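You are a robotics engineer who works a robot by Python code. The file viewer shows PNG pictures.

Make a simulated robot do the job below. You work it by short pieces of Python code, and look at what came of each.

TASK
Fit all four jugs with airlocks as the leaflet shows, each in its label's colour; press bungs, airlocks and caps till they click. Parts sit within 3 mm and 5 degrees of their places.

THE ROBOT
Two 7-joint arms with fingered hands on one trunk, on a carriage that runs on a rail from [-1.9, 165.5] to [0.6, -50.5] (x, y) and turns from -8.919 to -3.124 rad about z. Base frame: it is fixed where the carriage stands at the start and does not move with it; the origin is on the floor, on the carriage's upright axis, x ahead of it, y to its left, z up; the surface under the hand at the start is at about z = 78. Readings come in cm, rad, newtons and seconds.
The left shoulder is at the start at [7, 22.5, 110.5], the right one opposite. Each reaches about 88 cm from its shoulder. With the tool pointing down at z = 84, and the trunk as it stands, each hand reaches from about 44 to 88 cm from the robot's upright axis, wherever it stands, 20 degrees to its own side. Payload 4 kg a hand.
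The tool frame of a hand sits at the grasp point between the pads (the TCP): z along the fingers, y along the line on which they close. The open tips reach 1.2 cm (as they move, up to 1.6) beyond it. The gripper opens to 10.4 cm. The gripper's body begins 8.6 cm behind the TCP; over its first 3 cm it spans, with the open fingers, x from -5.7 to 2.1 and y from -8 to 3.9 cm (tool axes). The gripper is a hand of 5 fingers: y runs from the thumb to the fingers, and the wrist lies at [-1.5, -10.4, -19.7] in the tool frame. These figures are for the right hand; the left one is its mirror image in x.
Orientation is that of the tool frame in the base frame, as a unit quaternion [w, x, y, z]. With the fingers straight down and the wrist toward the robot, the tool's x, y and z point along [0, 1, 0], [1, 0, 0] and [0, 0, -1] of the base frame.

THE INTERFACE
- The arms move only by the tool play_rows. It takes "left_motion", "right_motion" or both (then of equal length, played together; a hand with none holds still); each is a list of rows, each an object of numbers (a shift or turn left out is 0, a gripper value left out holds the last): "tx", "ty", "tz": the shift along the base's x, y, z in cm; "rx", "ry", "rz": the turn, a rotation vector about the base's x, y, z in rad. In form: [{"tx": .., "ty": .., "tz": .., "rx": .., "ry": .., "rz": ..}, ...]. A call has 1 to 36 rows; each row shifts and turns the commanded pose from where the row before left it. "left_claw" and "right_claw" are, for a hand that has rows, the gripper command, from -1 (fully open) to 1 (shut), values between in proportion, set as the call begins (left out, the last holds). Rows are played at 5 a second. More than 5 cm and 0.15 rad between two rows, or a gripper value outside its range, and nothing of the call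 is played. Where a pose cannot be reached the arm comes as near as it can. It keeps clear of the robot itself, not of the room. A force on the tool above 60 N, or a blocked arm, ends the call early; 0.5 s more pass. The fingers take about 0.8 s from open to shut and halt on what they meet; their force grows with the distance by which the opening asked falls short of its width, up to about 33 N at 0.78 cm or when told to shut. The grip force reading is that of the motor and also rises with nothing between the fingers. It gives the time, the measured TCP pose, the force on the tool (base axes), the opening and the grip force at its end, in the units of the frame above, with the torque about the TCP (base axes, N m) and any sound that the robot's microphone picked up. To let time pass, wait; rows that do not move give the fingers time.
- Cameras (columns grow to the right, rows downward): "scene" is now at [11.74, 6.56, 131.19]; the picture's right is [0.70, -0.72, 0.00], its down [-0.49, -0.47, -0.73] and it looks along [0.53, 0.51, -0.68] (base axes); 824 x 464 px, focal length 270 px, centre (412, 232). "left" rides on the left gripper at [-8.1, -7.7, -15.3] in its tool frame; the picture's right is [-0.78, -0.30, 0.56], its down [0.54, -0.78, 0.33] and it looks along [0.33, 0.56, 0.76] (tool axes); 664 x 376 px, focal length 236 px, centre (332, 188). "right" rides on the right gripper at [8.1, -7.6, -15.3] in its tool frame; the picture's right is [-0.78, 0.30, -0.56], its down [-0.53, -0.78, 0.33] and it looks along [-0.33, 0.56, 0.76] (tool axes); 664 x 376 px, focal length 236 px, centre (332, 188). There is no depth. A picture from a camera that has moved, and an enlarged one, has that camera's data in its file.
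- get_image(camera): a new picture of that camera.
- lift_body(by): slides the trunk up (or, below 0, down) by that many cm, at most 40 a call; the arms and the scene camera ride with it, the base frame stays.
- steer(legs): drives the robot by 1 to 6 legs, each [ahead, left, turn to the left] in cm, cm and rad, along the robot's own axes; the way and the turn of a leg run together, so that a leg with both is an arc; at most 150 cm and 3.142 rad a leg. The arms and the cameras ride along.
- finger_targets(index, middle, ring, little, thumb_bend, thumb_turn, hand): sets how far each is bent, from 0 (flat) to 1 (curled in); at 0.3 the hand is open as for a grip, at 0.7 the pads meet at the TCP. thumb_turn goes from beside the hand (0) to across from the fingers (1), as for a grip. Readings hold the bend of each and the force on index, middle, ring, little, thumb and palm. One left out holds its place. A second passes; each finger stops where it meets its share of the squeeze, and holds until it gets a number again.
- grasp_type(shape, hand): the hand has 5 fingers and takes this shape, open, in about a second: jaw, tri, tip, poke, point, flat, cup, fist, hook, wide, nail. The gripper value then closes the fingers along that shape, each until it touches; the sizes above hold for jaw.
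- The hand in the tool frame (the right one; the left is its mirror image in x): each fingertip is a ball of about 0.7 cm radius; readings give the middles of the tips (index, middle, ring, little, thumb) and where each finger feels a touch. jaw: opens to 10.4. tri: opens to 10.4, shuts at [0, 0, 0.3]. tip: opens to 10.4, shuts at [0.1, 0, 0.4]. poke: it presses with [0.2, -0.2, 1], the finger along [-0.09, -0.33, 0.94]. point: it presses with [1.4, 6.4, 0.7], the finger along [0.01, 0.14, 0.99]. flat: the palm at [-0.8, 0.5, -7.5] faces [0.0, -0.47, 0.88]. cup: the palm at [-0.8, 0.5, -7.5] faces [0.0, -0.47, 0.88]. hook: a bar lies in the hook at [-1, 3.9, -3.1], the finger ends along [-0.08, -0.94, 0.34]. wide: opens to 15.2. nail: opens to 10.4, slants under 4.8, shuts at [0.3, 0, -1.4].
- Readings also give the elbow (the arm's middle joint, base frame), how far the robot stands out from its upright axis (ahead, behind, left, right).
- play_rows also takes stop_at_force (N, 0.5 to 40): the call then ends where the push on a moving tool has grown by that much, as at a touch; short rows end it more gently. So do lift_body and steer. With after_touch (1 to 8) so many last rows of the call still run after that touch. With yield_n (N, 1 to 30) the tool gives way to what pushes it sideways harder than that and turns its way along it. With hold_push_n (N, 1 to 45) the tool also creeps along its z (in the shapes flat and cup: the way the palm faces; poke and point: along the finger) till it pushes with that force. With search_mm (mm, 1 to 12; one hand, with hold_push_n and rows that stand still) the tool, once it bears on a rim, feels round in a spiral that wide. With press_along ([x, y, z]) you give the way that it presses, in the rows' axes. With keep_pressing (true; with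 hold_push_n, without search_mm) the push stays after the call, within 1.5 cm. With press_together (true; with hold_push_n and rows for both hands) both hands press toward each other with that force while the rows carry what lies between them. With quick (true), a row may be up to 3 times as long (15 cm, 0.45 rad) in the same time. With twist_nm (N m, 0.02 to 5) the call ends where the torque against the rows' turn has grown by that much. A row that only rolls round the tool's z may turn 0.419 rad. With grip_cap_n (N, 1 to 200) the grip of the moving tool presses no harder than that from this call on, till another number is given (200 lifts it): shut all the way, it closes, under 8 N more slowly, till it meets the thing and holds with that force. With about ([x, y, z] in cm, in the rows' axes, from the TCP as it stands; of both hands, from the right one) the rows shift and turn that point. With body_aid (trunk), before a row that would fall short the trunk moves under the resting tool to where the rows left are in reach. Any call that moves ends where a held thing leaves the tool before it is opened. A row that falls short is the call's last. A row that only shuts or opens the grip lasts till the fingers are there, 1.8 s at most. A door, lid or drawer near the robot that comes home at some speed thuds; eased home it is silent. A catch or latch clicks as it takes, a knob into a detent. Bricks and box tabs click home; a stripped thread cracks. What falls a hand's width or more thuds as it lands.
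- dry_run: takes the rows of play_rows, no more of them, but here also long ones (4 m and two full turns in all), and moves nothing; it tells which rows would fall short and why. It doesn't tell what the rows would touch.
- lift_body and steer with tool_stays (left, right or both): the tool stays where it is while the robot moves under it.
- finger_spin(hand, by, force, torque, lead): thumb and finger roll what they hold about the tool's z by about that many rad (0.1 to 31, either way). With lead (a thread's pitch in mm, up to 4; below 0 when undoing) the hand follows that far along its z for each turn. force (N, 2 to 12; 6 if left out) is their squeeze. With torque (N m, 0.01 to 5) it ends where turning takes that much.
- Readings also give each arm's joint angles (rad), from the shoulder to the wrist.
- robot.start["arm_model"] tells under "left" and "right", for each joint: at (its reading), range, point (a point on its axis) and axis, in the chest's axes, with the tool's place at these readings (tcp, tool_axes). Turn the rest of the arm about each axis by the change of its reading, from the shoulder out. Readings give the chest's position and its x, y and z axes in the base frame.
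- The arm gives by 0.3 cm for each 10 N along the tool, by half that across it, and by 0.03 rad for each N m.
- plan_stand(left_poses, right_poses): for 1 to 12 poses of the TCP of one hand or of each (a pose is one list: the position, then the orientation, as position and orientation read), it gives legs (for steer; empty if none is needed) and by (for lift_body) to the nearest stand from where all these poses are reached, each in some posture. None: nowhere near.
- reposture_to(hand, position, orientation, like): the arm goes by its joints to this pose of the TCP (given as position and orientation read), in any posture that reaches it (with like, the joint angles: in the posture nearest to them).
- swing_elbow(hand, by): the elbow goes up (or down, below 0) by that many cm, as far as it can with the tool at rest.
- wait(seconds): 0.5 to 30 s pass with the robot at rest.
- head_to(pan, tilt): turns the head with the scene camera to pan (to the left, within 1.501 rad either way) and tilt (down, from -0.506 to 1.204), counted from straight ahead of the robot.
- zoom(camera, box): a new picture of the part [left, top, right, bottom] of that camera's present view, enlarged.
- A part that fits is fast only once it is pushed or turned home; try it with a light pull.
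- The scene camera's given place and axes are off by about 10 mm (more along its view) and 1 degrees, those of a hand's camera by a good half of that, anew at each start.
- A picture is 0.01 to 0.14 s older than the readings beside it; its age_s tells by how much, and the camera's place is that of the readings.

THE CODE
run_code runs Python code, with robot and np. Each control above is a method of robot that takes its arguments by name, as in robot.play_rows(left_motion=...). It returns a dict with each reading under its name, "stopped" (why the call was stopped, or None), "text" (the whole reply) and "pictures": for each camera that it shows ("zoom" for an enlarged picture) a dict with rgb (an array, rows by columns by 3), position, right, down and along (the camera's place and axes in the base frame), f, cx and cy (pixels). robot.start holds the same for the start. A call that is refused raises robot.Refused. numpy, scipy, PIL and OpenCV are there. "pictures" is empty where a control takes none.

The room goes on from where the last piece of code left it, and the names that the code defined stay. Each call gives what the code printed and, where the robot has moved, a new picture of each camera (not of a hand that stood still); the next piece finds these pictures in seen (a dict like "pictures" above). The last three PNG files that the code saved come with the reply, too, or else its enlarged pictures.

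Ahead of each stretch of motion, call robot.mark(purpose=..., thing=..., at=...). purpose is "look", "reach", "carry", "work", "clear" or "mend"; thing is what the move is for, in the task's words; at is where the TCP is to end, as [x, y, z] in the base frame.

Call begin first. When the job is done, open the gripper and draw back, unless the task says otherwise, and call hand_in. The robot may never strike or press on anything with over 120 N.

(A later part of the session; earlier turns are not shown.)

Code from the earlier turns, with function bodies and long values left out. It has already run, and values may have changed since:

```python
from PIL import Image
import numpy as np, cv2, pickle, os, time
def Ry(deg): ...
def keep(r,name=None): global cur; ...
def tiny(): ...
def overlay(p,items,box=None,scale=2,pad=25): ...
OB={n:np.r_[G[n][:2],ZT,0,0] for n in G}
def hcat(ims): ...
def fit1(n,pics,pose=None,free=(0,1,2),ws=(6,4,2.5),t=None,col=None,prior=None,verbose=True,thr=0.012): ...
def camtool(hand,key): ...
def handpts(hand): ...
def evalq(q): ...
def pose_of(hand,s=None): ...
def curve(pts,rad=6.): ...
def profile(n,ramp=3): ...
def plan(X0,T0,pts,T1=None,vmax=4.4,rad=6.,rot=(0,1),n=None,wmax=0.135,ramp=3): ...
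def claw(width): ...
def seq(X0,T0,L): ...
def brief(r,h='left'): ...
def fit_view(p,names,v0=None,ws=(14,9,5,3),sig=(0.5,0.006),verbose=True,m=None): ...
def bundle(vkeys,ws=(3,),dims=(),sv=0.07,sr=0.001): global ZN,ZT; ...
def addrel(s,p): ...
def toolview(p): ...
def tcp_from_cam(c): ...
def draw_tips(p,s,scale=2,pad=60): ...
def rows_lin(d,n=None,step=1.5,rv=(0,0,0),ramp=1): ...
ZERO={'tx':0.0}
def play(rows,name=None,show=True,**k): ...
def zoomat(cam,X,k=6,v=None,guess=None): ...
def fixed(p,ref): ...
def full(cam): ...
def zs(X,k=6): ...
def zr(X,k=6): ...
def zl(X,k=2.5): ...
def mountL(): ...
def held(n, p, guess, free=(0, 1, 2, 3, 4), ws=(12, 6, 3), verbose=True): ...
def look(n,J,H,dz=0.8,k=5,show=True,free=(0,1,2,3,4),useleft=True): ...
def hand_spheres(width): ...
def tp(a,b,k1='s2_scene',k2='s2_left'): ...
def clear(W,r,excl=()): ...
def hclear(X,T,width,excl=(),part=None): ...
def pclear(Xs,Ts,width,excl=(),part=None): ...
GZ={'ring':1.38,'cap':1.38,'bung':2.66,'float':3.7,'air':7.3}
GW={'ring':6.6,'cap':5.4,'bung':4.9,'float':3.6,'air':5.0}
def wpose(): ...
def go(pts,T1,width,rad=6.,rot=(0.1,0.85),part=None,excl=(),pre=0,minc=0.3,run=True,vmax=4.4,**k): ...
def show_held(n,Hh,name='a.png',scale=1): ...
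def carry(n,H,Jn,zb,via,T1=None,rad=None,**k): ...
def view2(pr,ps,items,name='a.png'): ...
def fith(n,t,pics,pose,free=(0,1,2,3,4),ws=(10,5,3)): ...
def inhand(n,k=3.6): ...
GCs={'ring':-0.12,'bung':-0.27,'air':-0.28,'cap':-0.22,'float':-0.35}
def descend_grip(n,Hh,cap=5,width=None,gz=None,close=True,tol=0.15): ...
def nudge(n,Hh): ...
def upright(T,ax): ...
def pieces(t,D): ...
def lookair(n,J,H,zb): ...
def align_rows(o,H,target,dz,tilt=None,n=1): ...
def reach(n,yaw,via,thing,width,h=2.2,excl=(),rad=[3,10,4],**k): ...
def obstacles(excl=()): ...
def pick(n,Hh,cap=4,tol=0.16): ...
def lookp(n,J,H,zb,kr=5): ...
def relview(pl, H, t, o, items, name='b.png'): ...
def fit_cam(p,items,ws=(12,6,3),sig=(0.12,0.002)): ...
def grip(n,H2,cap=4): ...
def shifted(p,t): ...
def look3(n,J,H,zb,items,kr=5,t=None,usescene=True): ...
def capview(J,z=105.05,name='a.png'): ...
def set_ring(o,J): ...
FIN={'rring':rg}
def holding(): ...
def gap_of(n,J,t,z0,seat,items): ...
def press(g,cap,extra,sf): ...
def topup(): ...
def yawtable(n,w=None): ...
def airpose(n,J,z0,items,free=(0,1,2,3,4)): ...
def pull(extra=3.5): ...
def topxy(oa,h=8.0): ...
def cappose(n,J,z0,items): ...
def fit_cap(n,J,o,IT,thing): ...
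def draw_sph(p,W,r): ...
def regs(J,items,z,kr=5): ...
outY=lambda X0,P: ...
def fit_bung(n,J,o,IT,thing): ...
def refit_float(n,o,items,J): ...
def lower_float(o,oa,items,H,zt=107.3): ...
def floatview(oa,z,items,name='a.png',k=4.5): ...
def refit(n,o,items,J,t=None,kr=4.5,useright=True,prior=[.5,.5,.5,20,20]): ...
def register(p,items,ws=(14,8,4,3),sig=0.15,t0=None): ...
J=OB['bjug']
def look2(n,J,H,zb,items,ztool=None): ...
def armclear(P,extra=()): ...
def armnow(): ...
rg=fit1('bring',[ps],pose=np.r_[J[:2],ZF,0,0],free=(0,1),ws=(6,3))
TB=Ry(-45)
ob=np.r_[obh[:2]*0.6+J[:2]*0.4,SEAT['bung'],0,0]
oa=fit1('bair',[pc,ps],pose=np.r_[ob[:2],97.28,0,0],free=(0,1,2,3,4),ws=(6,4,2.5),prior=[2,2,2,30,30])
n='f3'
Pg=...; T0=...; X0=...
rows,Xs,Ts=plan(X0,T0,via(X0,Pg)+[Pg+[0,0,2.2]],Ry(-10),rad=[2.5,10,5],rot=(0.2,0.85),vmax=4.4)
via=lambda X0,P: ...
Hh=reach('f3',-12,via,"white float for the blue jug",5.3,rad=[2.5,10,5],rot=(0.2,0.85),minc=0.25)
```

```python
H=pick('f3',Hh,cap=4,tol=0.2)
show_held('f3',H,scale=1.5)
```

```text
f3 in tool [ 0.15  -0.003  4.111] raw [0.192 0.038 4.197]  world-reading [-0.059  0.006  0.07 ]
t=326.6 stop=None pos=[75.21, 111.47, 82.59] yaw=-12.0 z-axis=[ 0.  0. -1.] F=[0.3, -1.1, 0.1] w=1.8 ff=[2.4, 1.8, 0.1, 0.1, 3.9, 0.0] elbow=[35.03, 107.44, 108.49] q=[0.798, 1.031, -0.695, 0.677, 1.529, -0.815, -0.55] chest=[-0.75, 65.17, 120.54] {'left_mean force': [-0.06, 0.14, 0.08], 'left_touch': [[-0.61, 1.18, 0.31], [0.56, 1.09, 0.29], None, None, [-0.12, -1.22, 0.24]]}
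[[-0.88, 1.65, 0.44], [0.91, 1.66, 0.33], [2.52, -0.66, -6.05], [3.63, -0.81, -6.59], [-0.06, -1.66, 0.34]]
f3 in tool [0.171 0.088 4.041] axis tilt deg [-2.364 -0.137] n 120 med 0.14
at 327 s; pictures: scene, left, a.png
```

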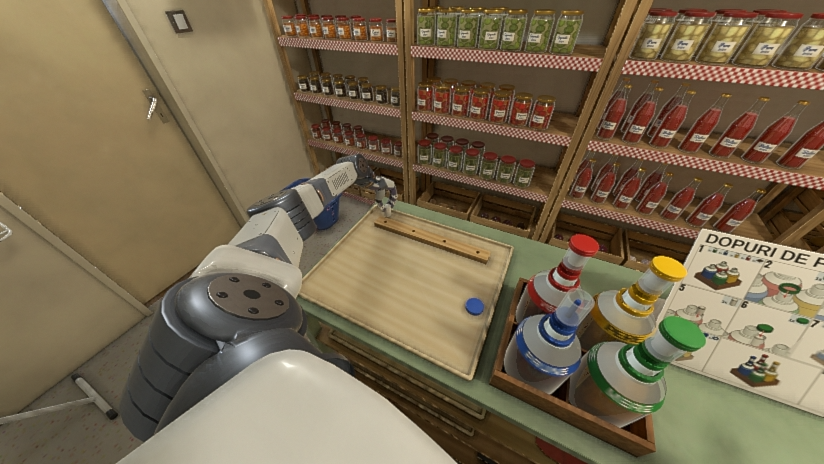

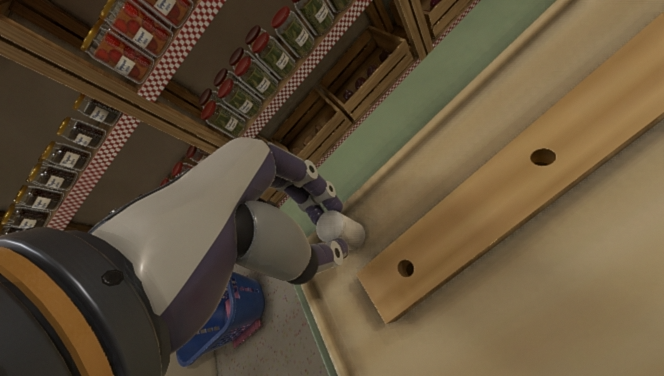

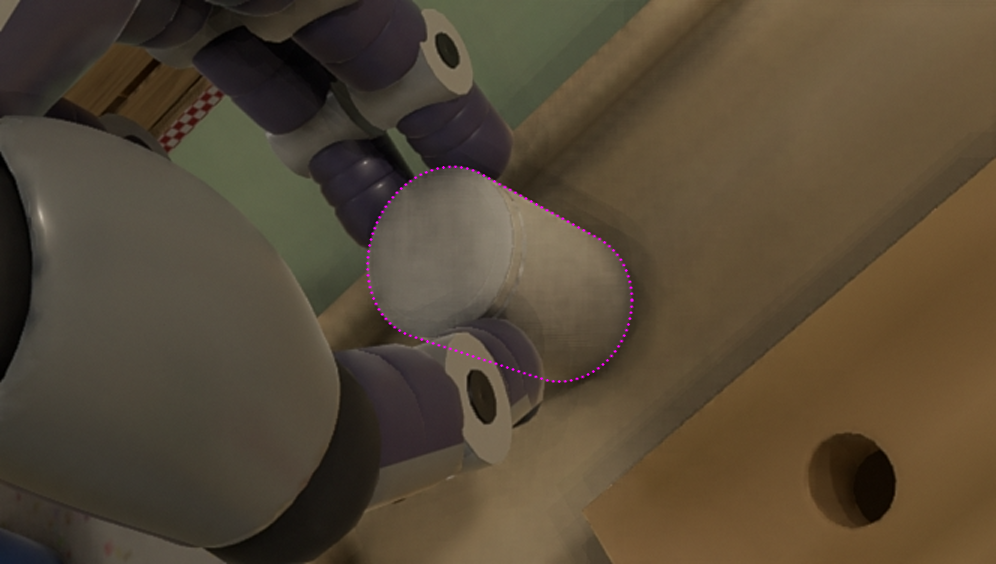

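```python
n='f3';ZR=oa[2]+8.4+0.05
robot.mark(purpose="carry",thing="white float for the blue jug",at=[43.7,55.3,107.3])
via=lambda X0,t:[X0+[0,0,7],np.r_[48,69,113.5],t+[0,0,2.5]]
T1=upright(TB,H['ax'])
X0,T0=wpose();tgt=np.r_[J[:2],ZR+0.8]-T1@H['pos']
rows,Xs,Ts=plan(X0,T0,via(X0,tgt)+[tgt],T1,rad=[3,10,2.5],rot=(0.25,0.85),vmax=4.4)
for X,T in zip(Xs,Ts): print(np.round(X,1),hclear(X,T,2.4,[n],('float',H['pos'])))
r=carry(n,H,'bjug',ZR+0.8,via,T1=T1,rad=[3,10,2.5],excl=[n],rot=(0.25,0.85))
```

```text
[ 75.1 111.5  82.6] (0.6852733228141961, 'rack/12')
[ 75.1 111.5  83.8] (0.7514234641369446, 'rimF/33')
[ 75.1 111.5  86.2] (2.2400040903973117, 'rack/37')
[ 74.5 110.7  89.6] (4.93126601242491, 'rack/37')
[ 72.6 107.7  91.8] (6.9102564715828665, 'rack/36')
[ 70.6 104.5  93.6] (8.715465113642932, 'rack/31')
[ 68.5 101.3  95.4] (10.520214461334515, 'rack/31')
[66.5 98.  97.2] (12.321383254603013, 'rack/32')
[64.5 94.8 99. ] (14.26229385465535, 'rack/33')
[ 62.4  91.6 100.8] (16.423957749189654, 'rack/32')
[ 60.4  88.4 102.6] (18.725509623920214, 'rack/32')
[ 58.3  85.2 104.4] (21.125009950759257, 'rack/32')
[ 56.3  82.  106.2] (20.81167758347577, 'rjugtop/3')
[ 54.2  78.8 108. ] (17.75727404949251, 'rjugtop/3')
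[ 52.2  75.6 109.8] (15.036007785903717, 'rjugtop/1')
[ 50.2  72.2 111.4] (12.827454076570602, 'rjugtop/1')
[ 48.3  68.6 112.5] (11.21581325646576, 'bjugtop/35')
[ 46.7  64.8 113.2] (7.528263872969266, 'bjugtop/34')
[ 45.2  60.8 113.2] (4.242152757542049, 'bjugtop/34')
[ 44.1  57.4 113.1] (3.135591758573125, 'bjugtop/33')
[ 43.5  55.7 111.7] (1.7538045860899956, 'bjugtop/31')
[ 43.5  55.6 110.6] (0.5653544400092556, 'bjugtop/31')
rows 21 clearance (0.57, 'bjugtop/31', 20) every row is in reach
t=331.2 stop=None pos=[43.82, 55.66, 110.86] yaw=-44.7 z-axis=[-0.033 -0.031 -0.999] F=[0.6, 0.6, 0.3] w=1.69 ff=[2.4, 1.9, 0.0, 0.0, 3.8, 0.1] elbow=[45.52, 91.21, 114.24] q=[1.321, 0.541, -0.939, 2.19, 1.124, -1.728, 0.949] chest=[-0.7, 65.08, 120.44] {'left_touch': [[-0.72, 1.22, 0.31], [0.62, 1.06, 0.38], None, None, [-0.12, -1.11, 0.23]]}
at 331 s; pictures: scene, left
```

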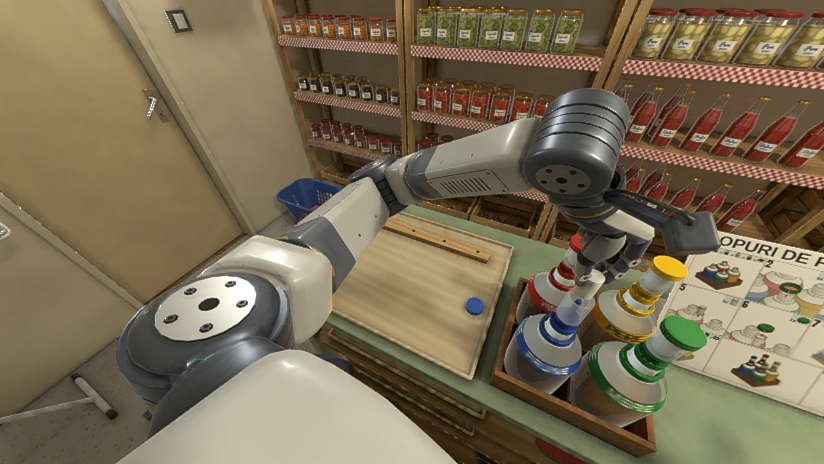

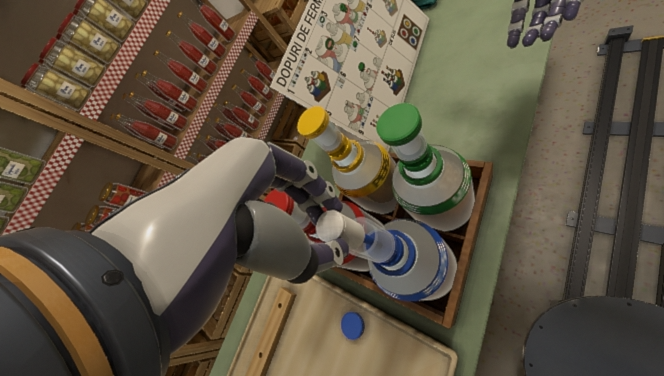

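```python
IT=[('jug','b',J),('ring','b',rg),('bhead','b',ob),('air','b',oa)]
o,H=look2(n,J,H,ZR,IT)
print(o[:3]-np.r_[topxy(oa),ZR],np.degrees(o[3:]))
p=zs(np.r_[J[:2],ZR+1],6);pr=zr(np.r_[J[:2],ZR+2],4)
Image.fromarray(hcat([p['rgb'],pr['rgb']])).save('b.png')
```

```text
reg scene [ 0.155  0.051 -0.156] 0.41
f3 in tool [ 0.043 -0.047  3.99 ] axis tilt deg [-0.36   2.032] n 80 med 0.29
left cam corr [-0.07   0.033 -0.134] [ 0.051 -0.096 -0.002] med 0.59 496
f3 [ 43.596  55.712 106.78 ] tilt [0.078 1.301] n [80, 94] med 0.23
two cams [0.079 0.206 1.073] left only [0.023 0.194 1.018] [-0.049  3.064] left+arm z [-0.027  0.196  1.108]
[-0.006  0.271  1.068] [0.015 2.183]
at 331 s; pictures: a.png, b.png
```

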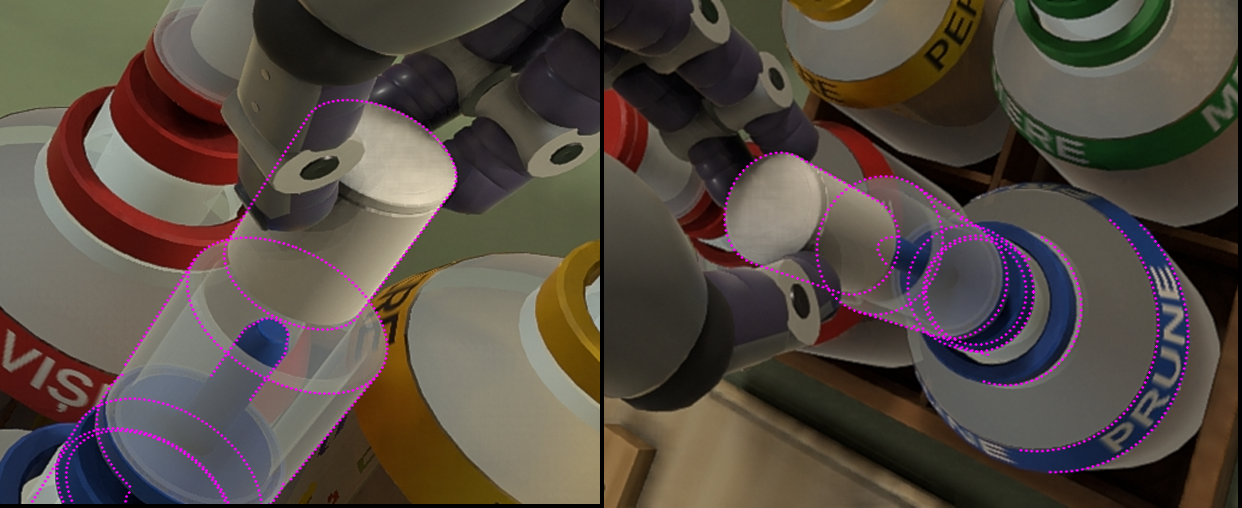

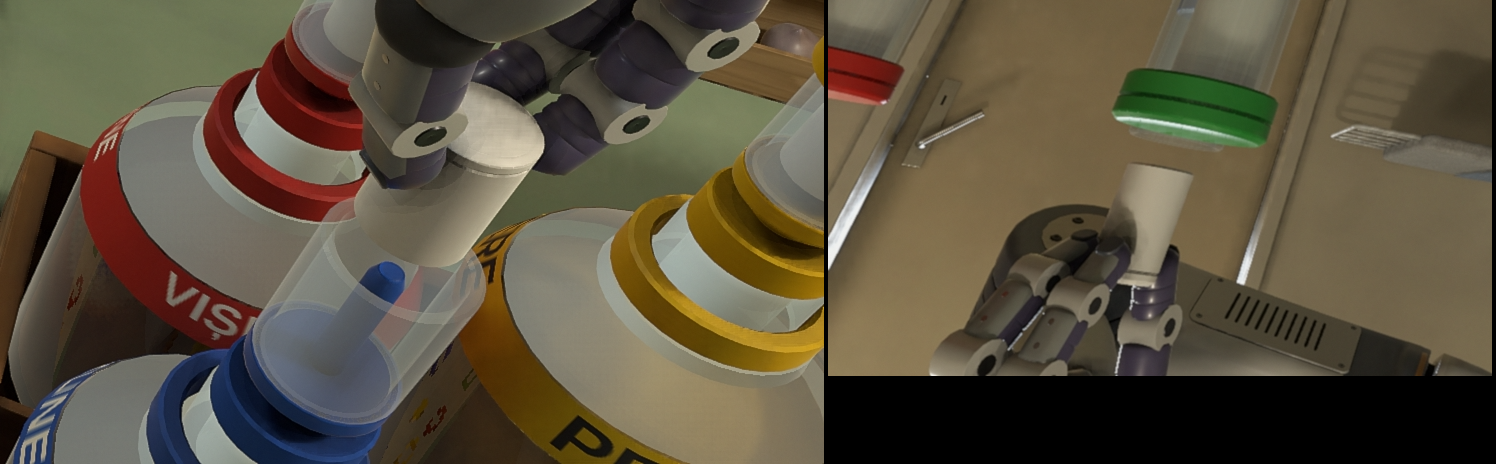

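```python
ITr=[('jug','r',OB['rjug']),('ring','r',FIN['rring']),('bhead','r',FIN['rbung']),('air','r',FIN['rair'])]
tr,er=register(zr([*OB['rjug'][:2],98],3),ITr);print(tr,er)
ts,_=register(zs([*oa[:2],99],3.5),IT)
pr=shifted(zr([*oa[:2],108],4),tr);ps=shifted(zs([*oa[:2],107],6),ts)
pl=zl(o[:3]+[0,0,-1.5],2.6);pc=fit_cam(pl,IT)
o3=fit1(n,[pr,ps,pc],pose=o,free=(0,1,2,3,4),ws=(10,5,3),prior=[1,1,1,10,10],t='float')
print(o3[:3]-np.r_[topxy(oa),ZR])
o4=fit1(n,[pr],pose=o3,free=(0,2,4),ws=(8,4,3),prior=[1,1,1,10,10],t='float')
Image.fromarray(hcat([overlay(pr,[('float',o3),('air',oa)],box=[170,20,500,356],scale=2)[::-1,::-1],overlay(ps,[('float',o3),('air',oa)],box=[250,64,580,400],scale=2)])).save('a.png')
```

```text
[-0.024 -0.078 -0.007] 1.03
left cam corr [-0.076  0.033 -0.129] [ 0.048 -0.101 -0.002] med 0.59 504
f3 [ 43.682  55.683 106.751] tilt [-0.237  0.297] n [66, 101, 75] med 0.19
[0.12  0.248 1.045]
f3 [ 43.68   55.683 107.011] tilt [-0.237  0.492] n [99] med 0.2
at 331 s; pictures: a.png
```

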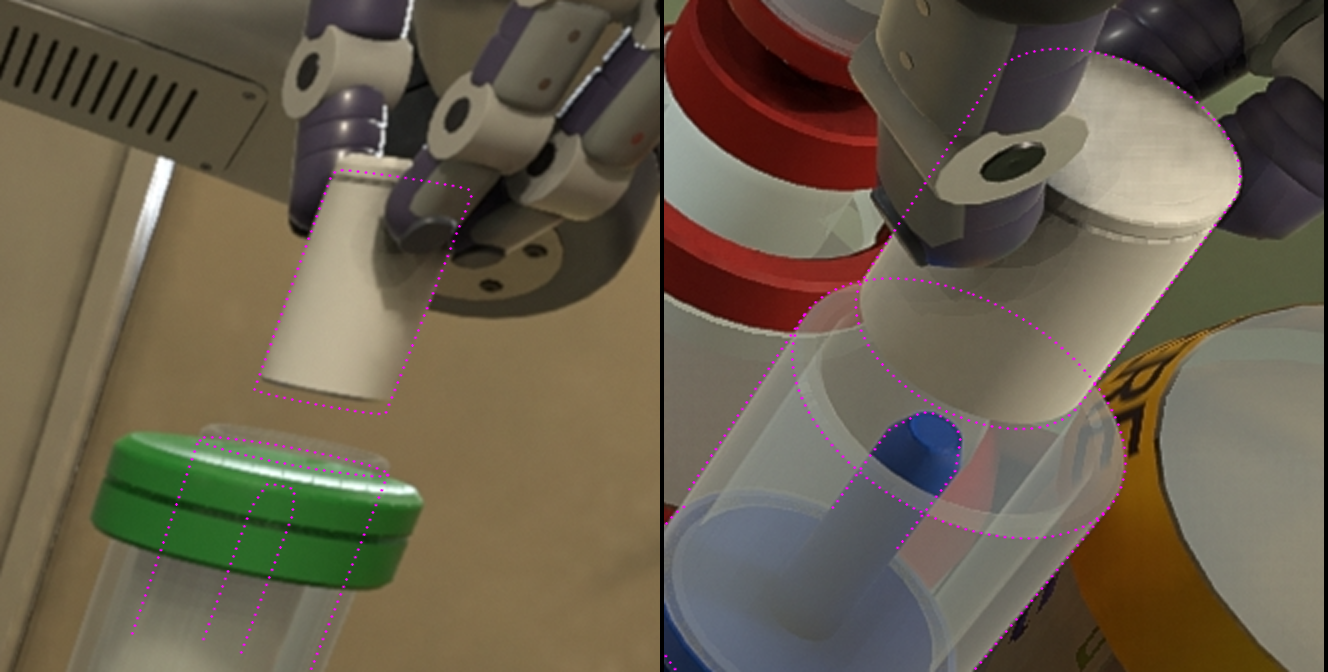

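```python
o=o3.copy();c=topxy(oa)+[-0.03,0];z0=cur['left_position'][2];dz=z0-107.3
r=play(align_rows(o,H,c,-0.5,tilt=np.zeros(2))+rows_lin([0,0,-(dz-0.5)],3),stop_at_force=3)
zf=o[2]-(z0-r['left_position'][2])
ts,_=register(zs([*oa[:2],99],3.5),IT);ps=shifted(zs([*oa[:2],105],6),ts)
pl=zl(np.r_[oa[:2],103],2.6);pc=fit_cam(pl,IT);pr=shifted(zr([*oa[:2],107],4),tr)
o5=fit1(n,[ps,pc],pose=np.r_[c,zf,0,0],free=(0,1,2),ws=(10,5,3),prior=[1,1,1,10,10],t='float')
print(o5[:3]-np.r_[topxy(oa),zf])
Image.fromarray(hcat([overlay(pc,[('float',o5),('air',oa)],box=[170,20,500,356],scale=2),overlay(ps,[('float',o5),('air',oa)],box=[250,64,580,400],scale=2)])).save('a.png')
```

```text
t=333.0 stop=None pos=[43.6, 55.19, 107.08] yaw=-44.8 z-axis=[-0.033 -0.031 -0.999] F=[0.8, -0.7, 0.9] w=1.69 ff=[2.3, 2.9, 0.0, 0.1, 3.9, 0.1] elbow=[44.85, 91.92, 111.78] q=[1.244, 0.557, -0.99, 2.22, 1.035, -1.676, 0.953] chest=[-0.71, 65.05, 120.44] {'left_touch': [[-0.7, 1.19, 0.37], [0.82, 1.18, 0.54], None, None, [-0.16, -1.09, 0.23]]}
left cam corr [-0.115 -0.044 -0.108] [-0.072 -0.026 -0.016] med 0.51 507
f3 [ 43.531  55.342 103.094] tilt [0. 0.] n [58, 36] med 0.29
[-0.031 -0.093  0.123]
at 333 s; pictures: scene, left, a.png
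```

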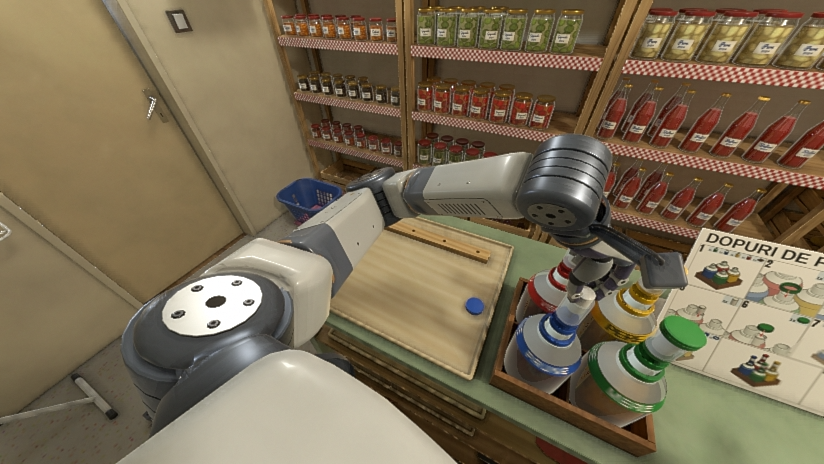

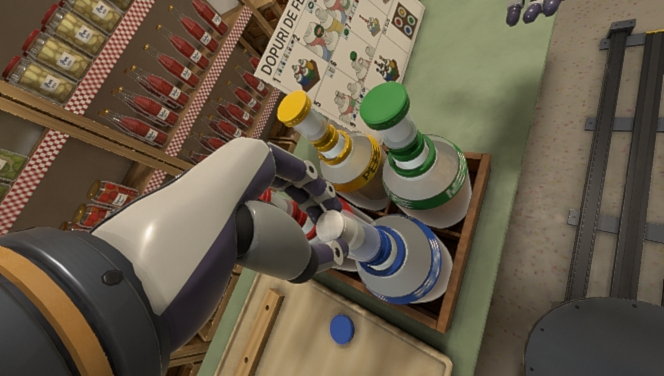

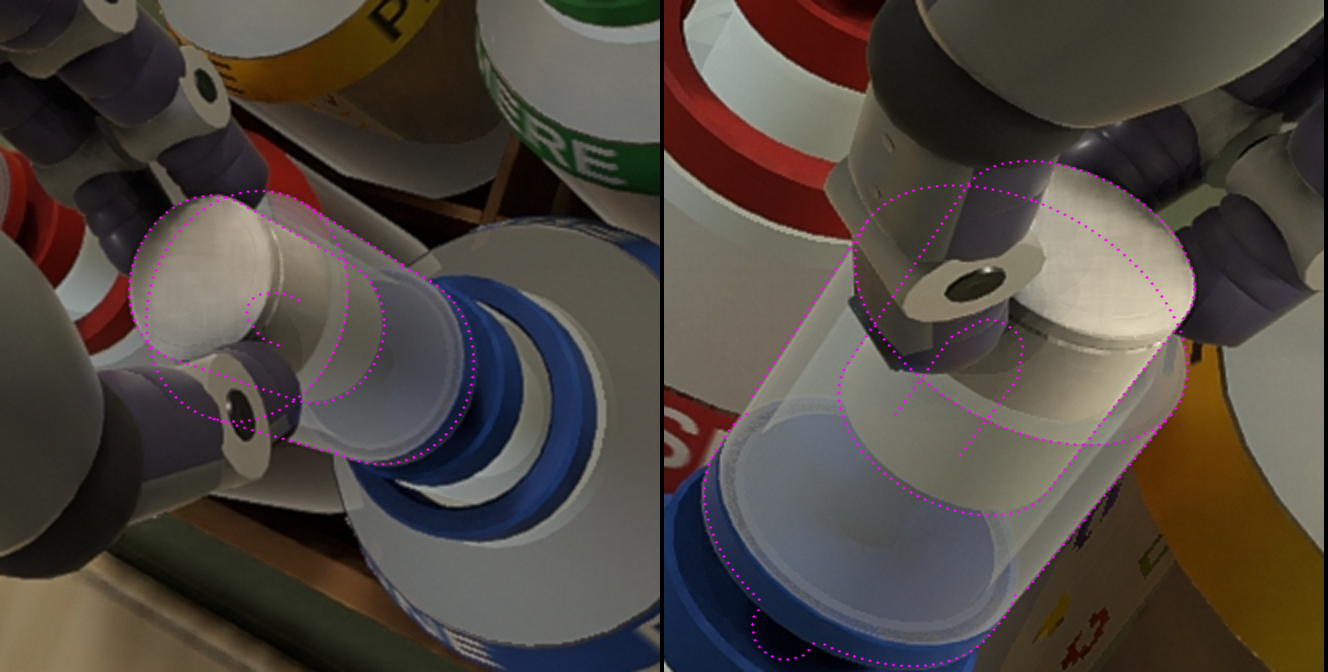

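```python
robot.mark(purpose="clear",thing="white float for the blue jug",at=[43.6,55.2,107.1])
r=play([ZERO],left_claw=claw(5.4))
ts,_=register(zs([*oa[:2],99],3.5),IT);ps=shifted(zs([*oa[:2],103.5],6),ts)
pl=zl(np.r_[oa[:2],102],2.6);pc=fit_cam(pl,IT)
of=fit1(n,[ps,pc],pose=np.r_[topxy(oa,6),101.35,0,0],free=(0,1,2,3,4),ws=(8,4,2.5),prior=[1,1,1,10,10],t='float')
print(of[:2]-topxy(oa,4),of[2]-oa[2], 'top',topxy(of,4.1)-topxy(oa))
Image.fromarray(hcat([overlay(pc,[('float',of)],box=[170,20,500,356],scale=2),overlay(ps,[('float',of)],box=[250,64,580,400],scale=2)])).save('a.png')
Image.fromarray(hcat([cv2.resize(pc['rgb'][20:356,170:500],None,fx=2,fy=2,interpolation=cv2.INTER_CUBIC),cv2.resize(ps['rgb'][64:400,250:580],None,fx=2,fy=2,interpolation=cv2.INTER_CUBIC)])).save('b.png')
yawtable('bcap')
```

```text
t=334.5 stop=None pos=[43.59, 55.2, 107.06] yaw=-44.8 z-axis=[-0.033 -0.031 -0.999] F=[-0.4, 0.4, -0.6] w=5.42 ff=[0.0, 0.0, 0.0, 0.1, 0.0, 0.0] elbow=[44.85, 91.92, 111.78] q=[1.244, 0.557, -0.99, 2.22, 1.035, -1.676, 0.953] chest=[-0.72, 65.05, 120.44] {'left_mean force': [0.1, 0.02, 0.35]}
left cam corr [-0.13  -0.041 -0.067] [-0.064 -0.055 -0.017] med 0.45 511
f3 [ 43.482  55.326 101.251] tilt [ 0.354 -1.307] n [42, 34] med 0.14
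[-0.086 -0.131] 3.994370718274226 top [-0.174 -0.134]
bcap [(-105, -0.6, 'rimR/6'), (-90, -0.5, 'rimR/0'), (-75, -0.6, 'rimR/0'), (-60, -0.5, 'rimR/0'), (-45, -0.1, 'rimR/0'), (-30, 0.4, 'rimR/0'), (-15, 1.2, 'rimR/0'), (0, 1.3, 'bjug/29'), (15, 0.4, 'bjug/29'), (30, 1.1, 'rimR/12'), (45, -0.2, 'rjug/29'), (60, -1.2, 'rjug/29')]
at 335 s; pictures: scene, left, a.png, b.png
```

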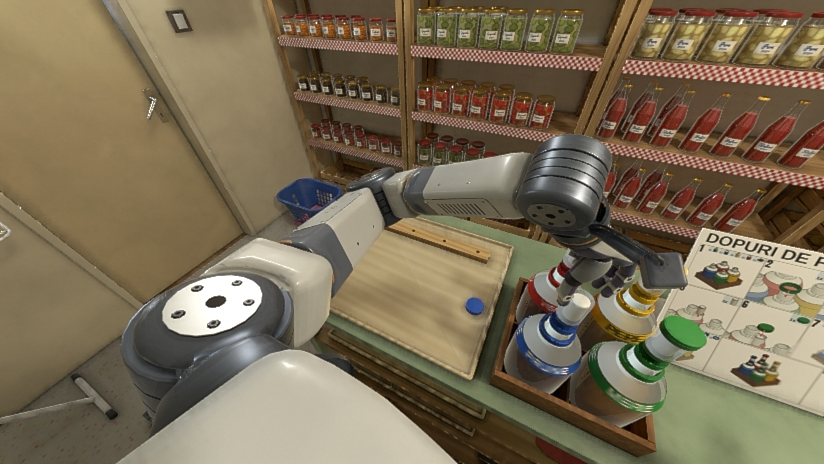

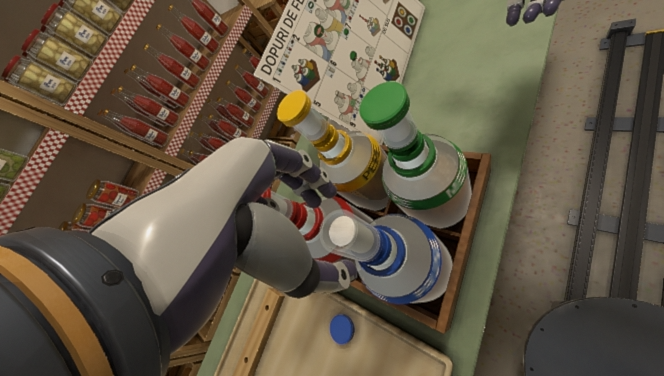

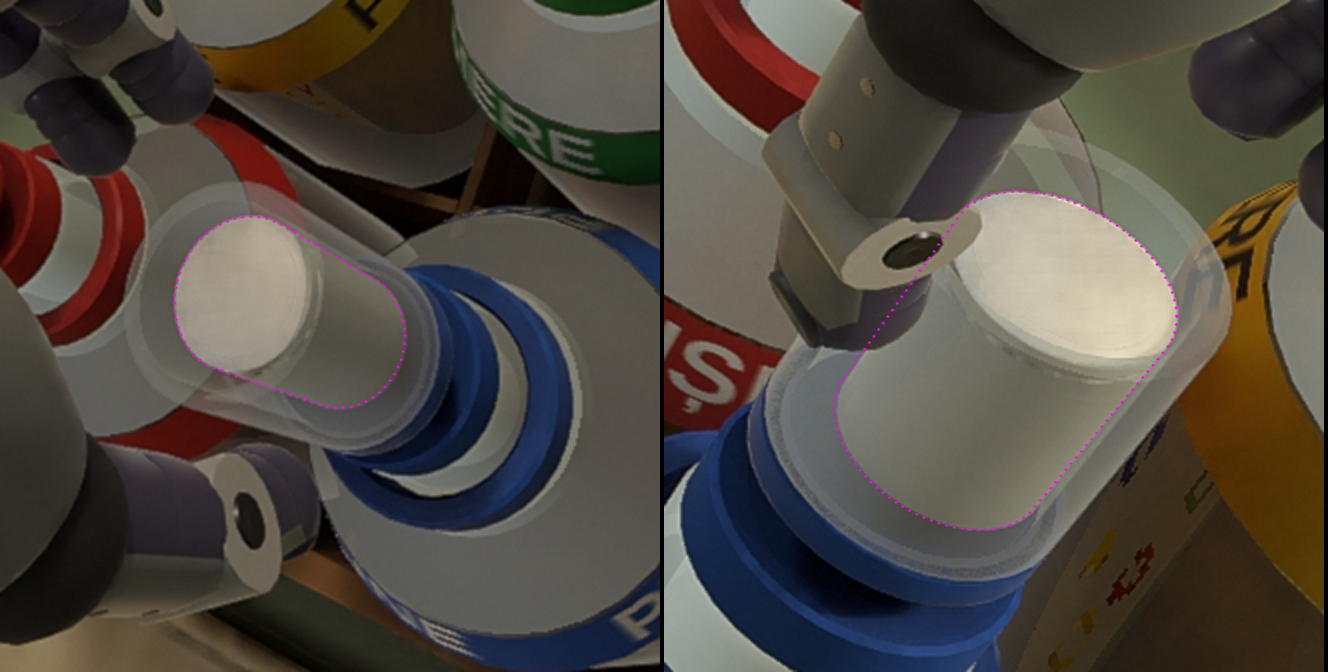

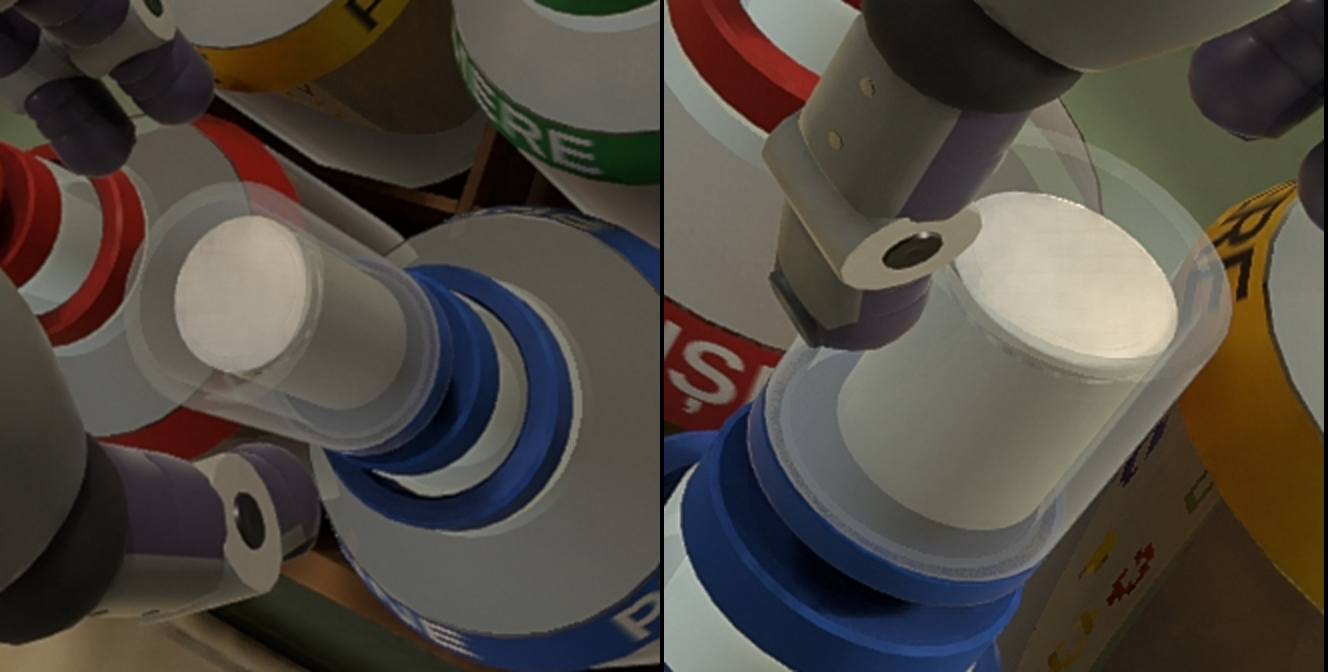

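```python
oa2=fit1('bair',[ps,pc],pose=oa,free=(0,1,2,3,4),ws=(5,3,2),prior=[2,2,2,30,30])
of2=fit1(n,[ps,pc],pose=np.r_[of[:3],0,0],free=(0,1,2),ws=(5,3,2),t='float')
print('float mid vs cup',topxy(of,2)-topxy(oa2,6),of2[:2]-topxy(oa2,6))
FIN['f3']=of
n='bcap';t='cap';T1=Ry(-14);Pg=OB[n][:3]+[0,0,GZ[t]]-T1@np.array([0,GCs[t],0]);X0,T0=wpose()
via=lambda X0,P:[np.r_[X0[0]+0.3,X0[1]+0.3,110.3],np.r_[52.5,74,108],P+[0,1.0,12]]
rows,Xs,Ts=plan(X0,T0,via(X0,Pg)+[Pg+[0,0,1.9],Pg],T1,rad=[2.5,9,5,0.5],rot=(0.3,0.85),vmax=4.4)
for X,T in zip(Xs,Ts): print(np.round(X,1),hclear(X,T,5.4,[n]))
print(robot.dry_run(left_motion=rows)['text'][:300]);tiny()
```

```text
bair [43.588 55.481 97.237] tilt [ 0.382 -0.101] n [274, 178] med 0.35
f3 [ 43.416  55.3   101.244] tilt [0. 0.] n [42, 36] med 0.14
float mid vs cup [-0.141 -0.127] [-0.161 -0.141]
[ 43.5  55.2 107.1] (0.7740738386163055, 'bjugtop/12')
[ 43.6  55.4 108.2] (1.5600365269612102, 'bjugtop/12')
[ 44.3  56.7 110. ] (3.0006923554470273, 'bjugtop/0')
[ 45.8  59.9 109.8] (3.3393868838944205, 'bjugtop/0')
[ 47.6  63.7 109.3] (5.435353117901959, 'rjugtop/7')
[ 49.4  67.4 108.7] (6.6967771924359285, 'rjugtop/1')
[ 51.1  70.9 107.1] (8.918684719985393, 'rjugtop/1')
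[ 52.2  72.9 103.7] (10.337718137850619, 'rjugtop/3')
[52.5 73.  99.6] (10.727584663710777, 'rjugtop/3')
[52.5 72.5 95.4] (8.735090465724154, 'rjug/0')
[52.5 72.  91.3] (7.199285434209601, 'bjugtop/29')
[52.5 71.6 87.1] (5.648822238586995, 'bjugtop/29')
[52.5 71.2 83.5] (3.114717548144737, 'rimR/0')
[52.5 71.1 81.1] (1.3929003620479437, 'rimR/0')
[52.5 71.1 79.9] (1.2061207752534755, 'rimR/0')
every row is in reach
left fingertips at the last pose, as now bent (base frame): [[55.6, 69.4, 79.5], [56.1, 71.1, 79.5], [52.5, 73.7, 85.4], [52.6, 74.7, 86.2], [49.1, 71.9, 79.6]]
at 335 s; pictures: scene, t.png
```

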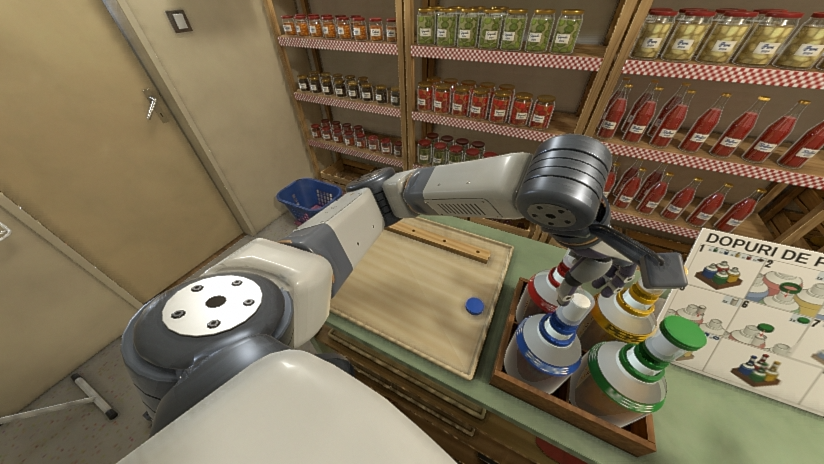

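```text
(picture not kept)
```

```python
Hh=reach('bcap',-14,via,"blue cap",5.4,h=1.9,rad=[2.5,9,5],rot=(0.3,0.85))
show_held('bcap',Hh,scale=1.5)
```

```text
rows 14 clearance (0.77, 'bjugtop/12', 0) every row is in reach
t=337.7 stop=None pos=[52.61, 71.19, 81.62] yaw=-14.0 z-axis=[-0.003  0.    -1.   ] F=[-0.1, -0.1, -0.7] w=5.42 ff=[0.0, 0.0, 0.0, 0.0, 0.0, 0.0] elbow=[33.06, 105.56, 103.04] q=[0.592, 0.923, -1.044, 2.079, 0.372, -1.265, 1.157] chest=[-0.84, 65.1, 120.44] 
bcap in tool [-0.172 -0.22   3.018] raw [-0.196 -0.243  2.966]  world-reading [ 0.02  -0.001 -0.043]
at 338 s; pictures: scene, left, a.png
```

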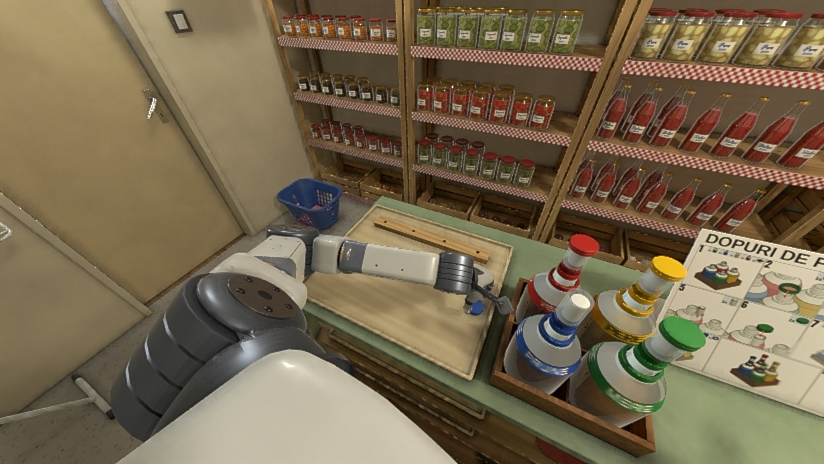

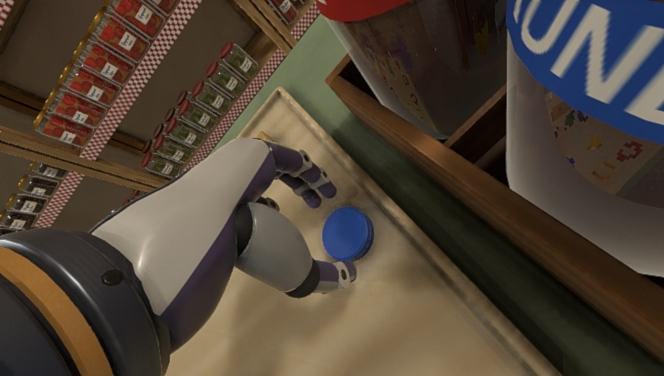

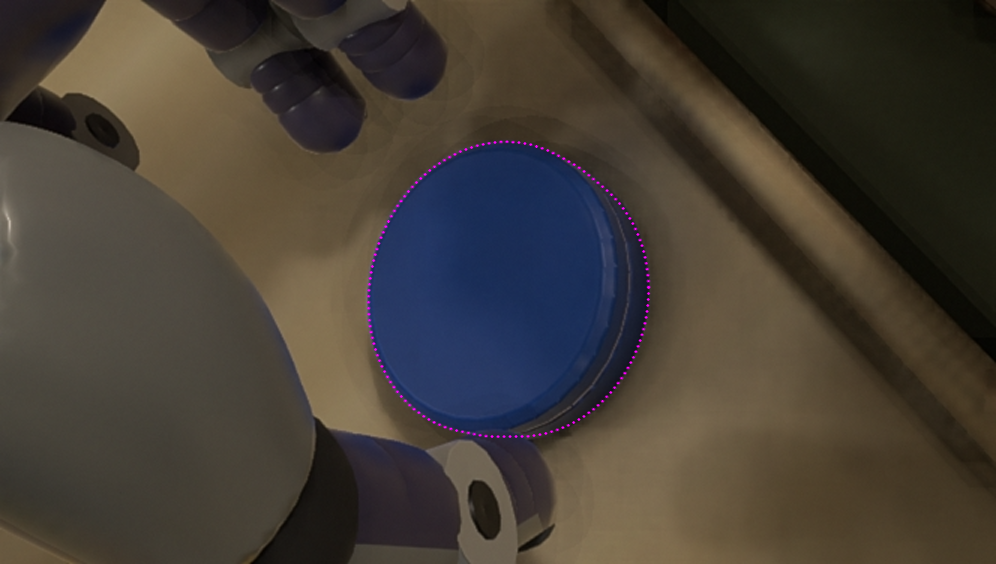

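```python
ts,_=register(zs([*oa[:2],99],3.5),IT);ps=shifted(zs([*oa[:2],103.5],6),ts)
oa2=fit1('bair',[ps],pose=oa,free=(0,1),ws=(5,3,2))
of2=fit1('f3',[ps],pose=np.r_[of[:2],oa[2]+4.02,0,0],free=(0,1),ws=(5,3,2),t='float')
print('float vs cup',of2[:2]-topxy(oa2,6))
for dz in (3.95,4.02,4.1):
    q=fit1('f3',[ps],pose=np.r_[of[:2],oa[2]+dz,0,0],free=(0,1),ws=(5,3,2),t='float',verbose=False);print(dz,q[:2]-topxy(oa2,6))
Image.fromarray(hcat([overlay(ps,[('float',of2),('air',oa2)],box=[250,64,580,400],scale=2),cv2.resize(ps['rgb'][64:400,250:580],None,fx=2,fy=2,interpolation=cv2.INTER_CUBIC)])).save('a.png')
```

```text
bair [43.572 55.476 97.257] tilt [ 0.316 -0.081] n [288] med 0.44
f3 [ 43.373  55.313 101.277] tilt [0. 0.] n [45] med 0.11
float vs cup [-0.19 -0.13]
3.95 [-0.125 -0.154]
4.02 [-0.19 -0.13]
4.1 [-0.265 -0.103]
at 338 s; pictures: a.png
```

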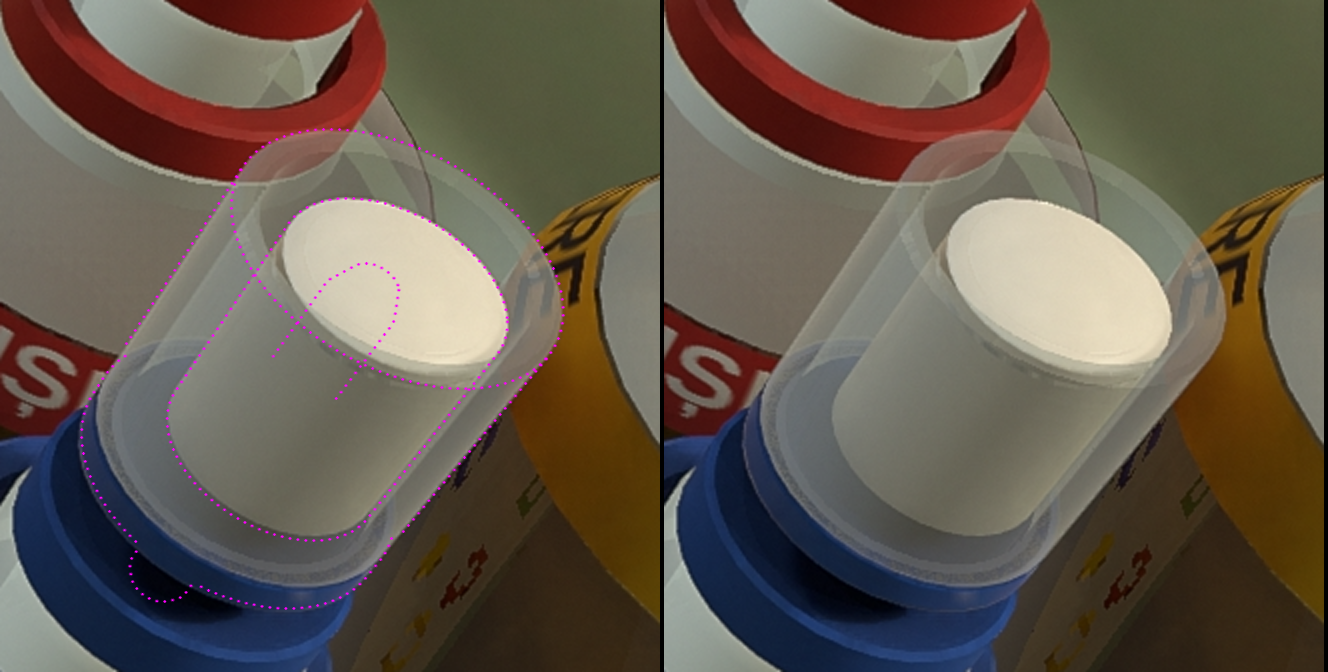

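```python
n='bcap'
H=pick('bcap',Hh,cap=4,tol=0.22)
show_held('bcap',H,scale=1.5)
```

```text
bcap in tool [ 0.022 -0.046  1.514] raw [ 0.005 -0.062  1.481]  world-reading [ 0.181  0.113 -0.028]
nudge
bcap in tool [-0.019 -0.107  1.454] raw [-0.054 -0.142  1.384]  world-reading [ 0.119  0.108 -0.058]
t=340.3 stop=None pos=[52.36, 70.96, 80.07] yaw=-14.0 z-axis=[-0.003  0.    -1.   ] F=[0.2, 0.4, 0.4] w=4.12 ff=[2.1, 1.4, 0.1, 0.1, 3.7, 0.2] elbow=[32.84, 105.36, 102.4] q=[0.583, 0.915, -1.079, 2.051, 0.335, -1.232, 1.18] chest=[-0.74, 65.1, 120.59] {'left_mean force': [0.23, 0.05, 0.05], 'left_touch': [[-0.87, 2.09, 0.36], [0.76, 2.02, 0.43], None, None, [-0.09, -2.41, 0.31]]}
[[-0.86, 2.75, 0.34], [0.89, 2.71, 0.44], [2.5, -0.7, -5.74], [3.61, -0.84, -6.41], [-0.02, -3.02, 0.29]]
bcap in tool [ 0.007 -0.2    1.385] axis tilt deg [-1.083  0.022] n 187 med 0.2
at 340 s; pictures: scene, left, a.png
```

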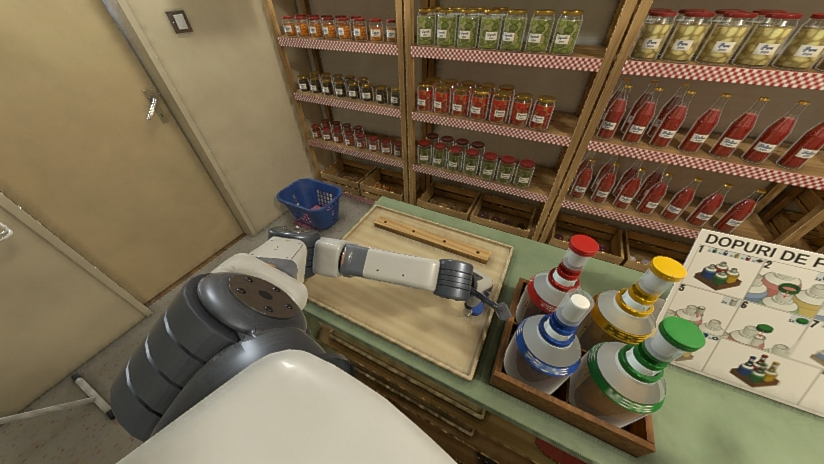

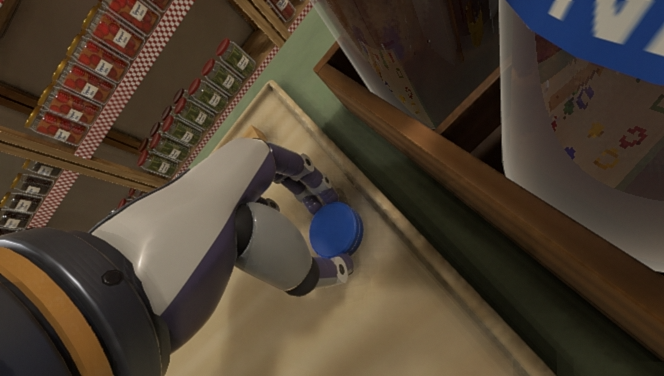

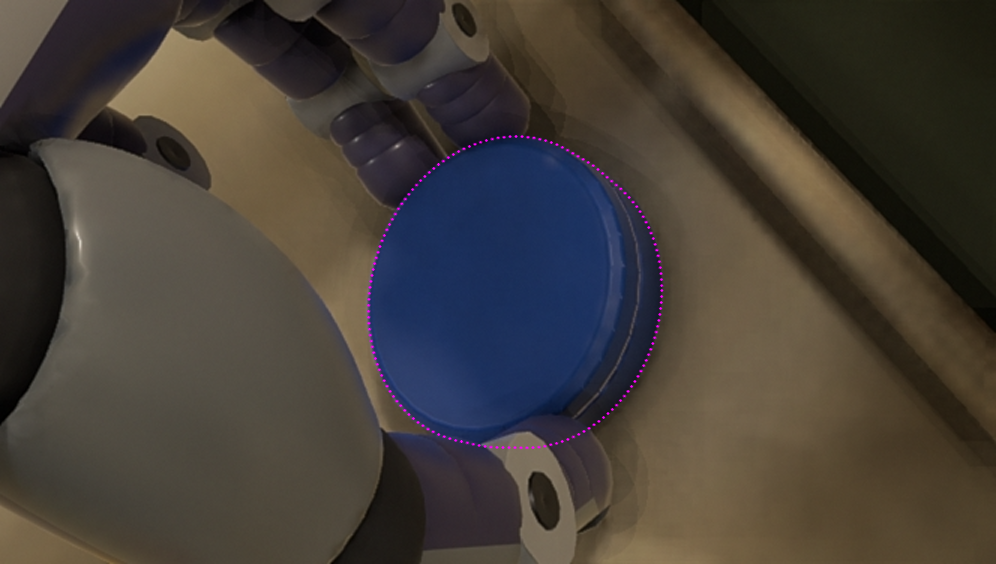

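```python
ZR=oa[2]+8.45
via=lambda X0,t:[X0+[0,0.3,8],np.r_[52,72.5,110],t+[0,0,2.6]]
for yaw in (-14,-20,-28,-35,-45):
    T1=upright(Ry(yaw),H['ax']);X0,T0=wpose();tgt=np.r_[J[:2],ZR+0.8]-T1@H['pos']
    rows,Xs,Ts=plan(X0,T0,via(X0,tgt)+[tgt,tgt-[0,0,2.2]],T1,rad=[3,10,2.5,0.5],rot=(0.3,0.85),vmax=4.4)
    print(yaw,robot.dry_run(left_motion=rows)['text'][:330].split('\n')[0],pclear(Xs[:-2],Ts[:-2],4.7,[n],('cap',H['pos'])))
print([j['range'] for j in robot.start['arm_model']['left']['joints']] if 'joints' in robot.start['arm_model']['left'] else robot.start['arm_model']['left'])
tiny()
```

```text
-14 every row is in reach (1.25, 'rimR/0', 0)
-20 every row is in reach (1.25, 'rimR/0', 0)
-28 every row is in reach (1.25, 'rimR/0', 0)
-35 every row is in reach (1.25, 'rimR/0', 0)
-45 every row is in reach (1.25, 'rimR/0', 0)
{'at': [-0.46024, 1.3343, 1.36642, 2.09736, 1.60413, -1.83888, 0.30491], 'range': [[-1.15192, 2.96706], [-0.40143, 2.56563], [-2.56563, 2.56563], [0.03491, 2.51327], [-2.86234, 2.86234], [-2.00713, 2.00713], [-3.00197, 3.00197]], 'point': [[7.0, 15.5, 0.0], [7.0, 22.5, 0.0], [5.94, 32.42, -2.14], [4.67, 56.01, -5.61], [10.98, 54.95, 2.62], [23.5, 48.64, 19.27], [26.81, 48.64, 14.88]], 'axis': [[0.0, -1.0, 0.0], [0.8959, 0.0, -0.4442], [0.1041, -0.9722, 0.2099], [0.7897, -0.0475, -0.6117], [-0.575, 0.2902, -0.7649], [-0.2401, -0.9537, -0.1813], [-0.6018, -0.0003, 0.7986]], 'slides': [False, False, False, False, False, False, False], 'tcp': [33.94, 47.15, -0.46], 'tool_axes': [[0.0003, 1.0, 0.0006], [1.0, -0.0003, 0.0], [0.0, 0.0006, -1.0]]}
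at 340 s; pictures: scene, t.png
```

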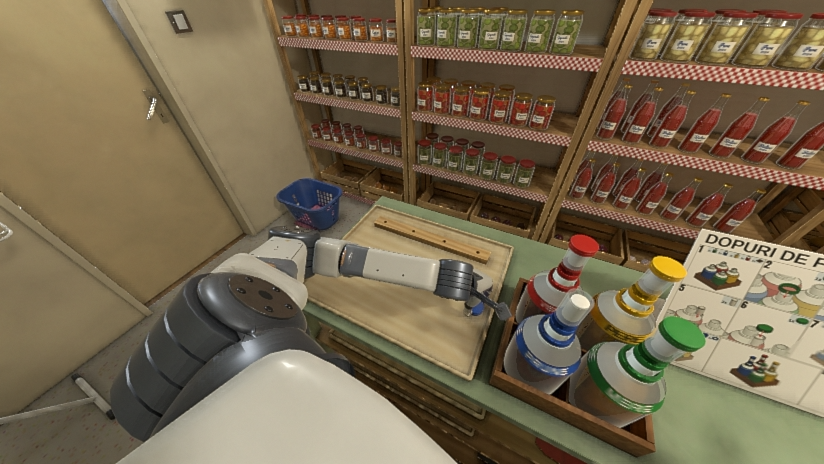

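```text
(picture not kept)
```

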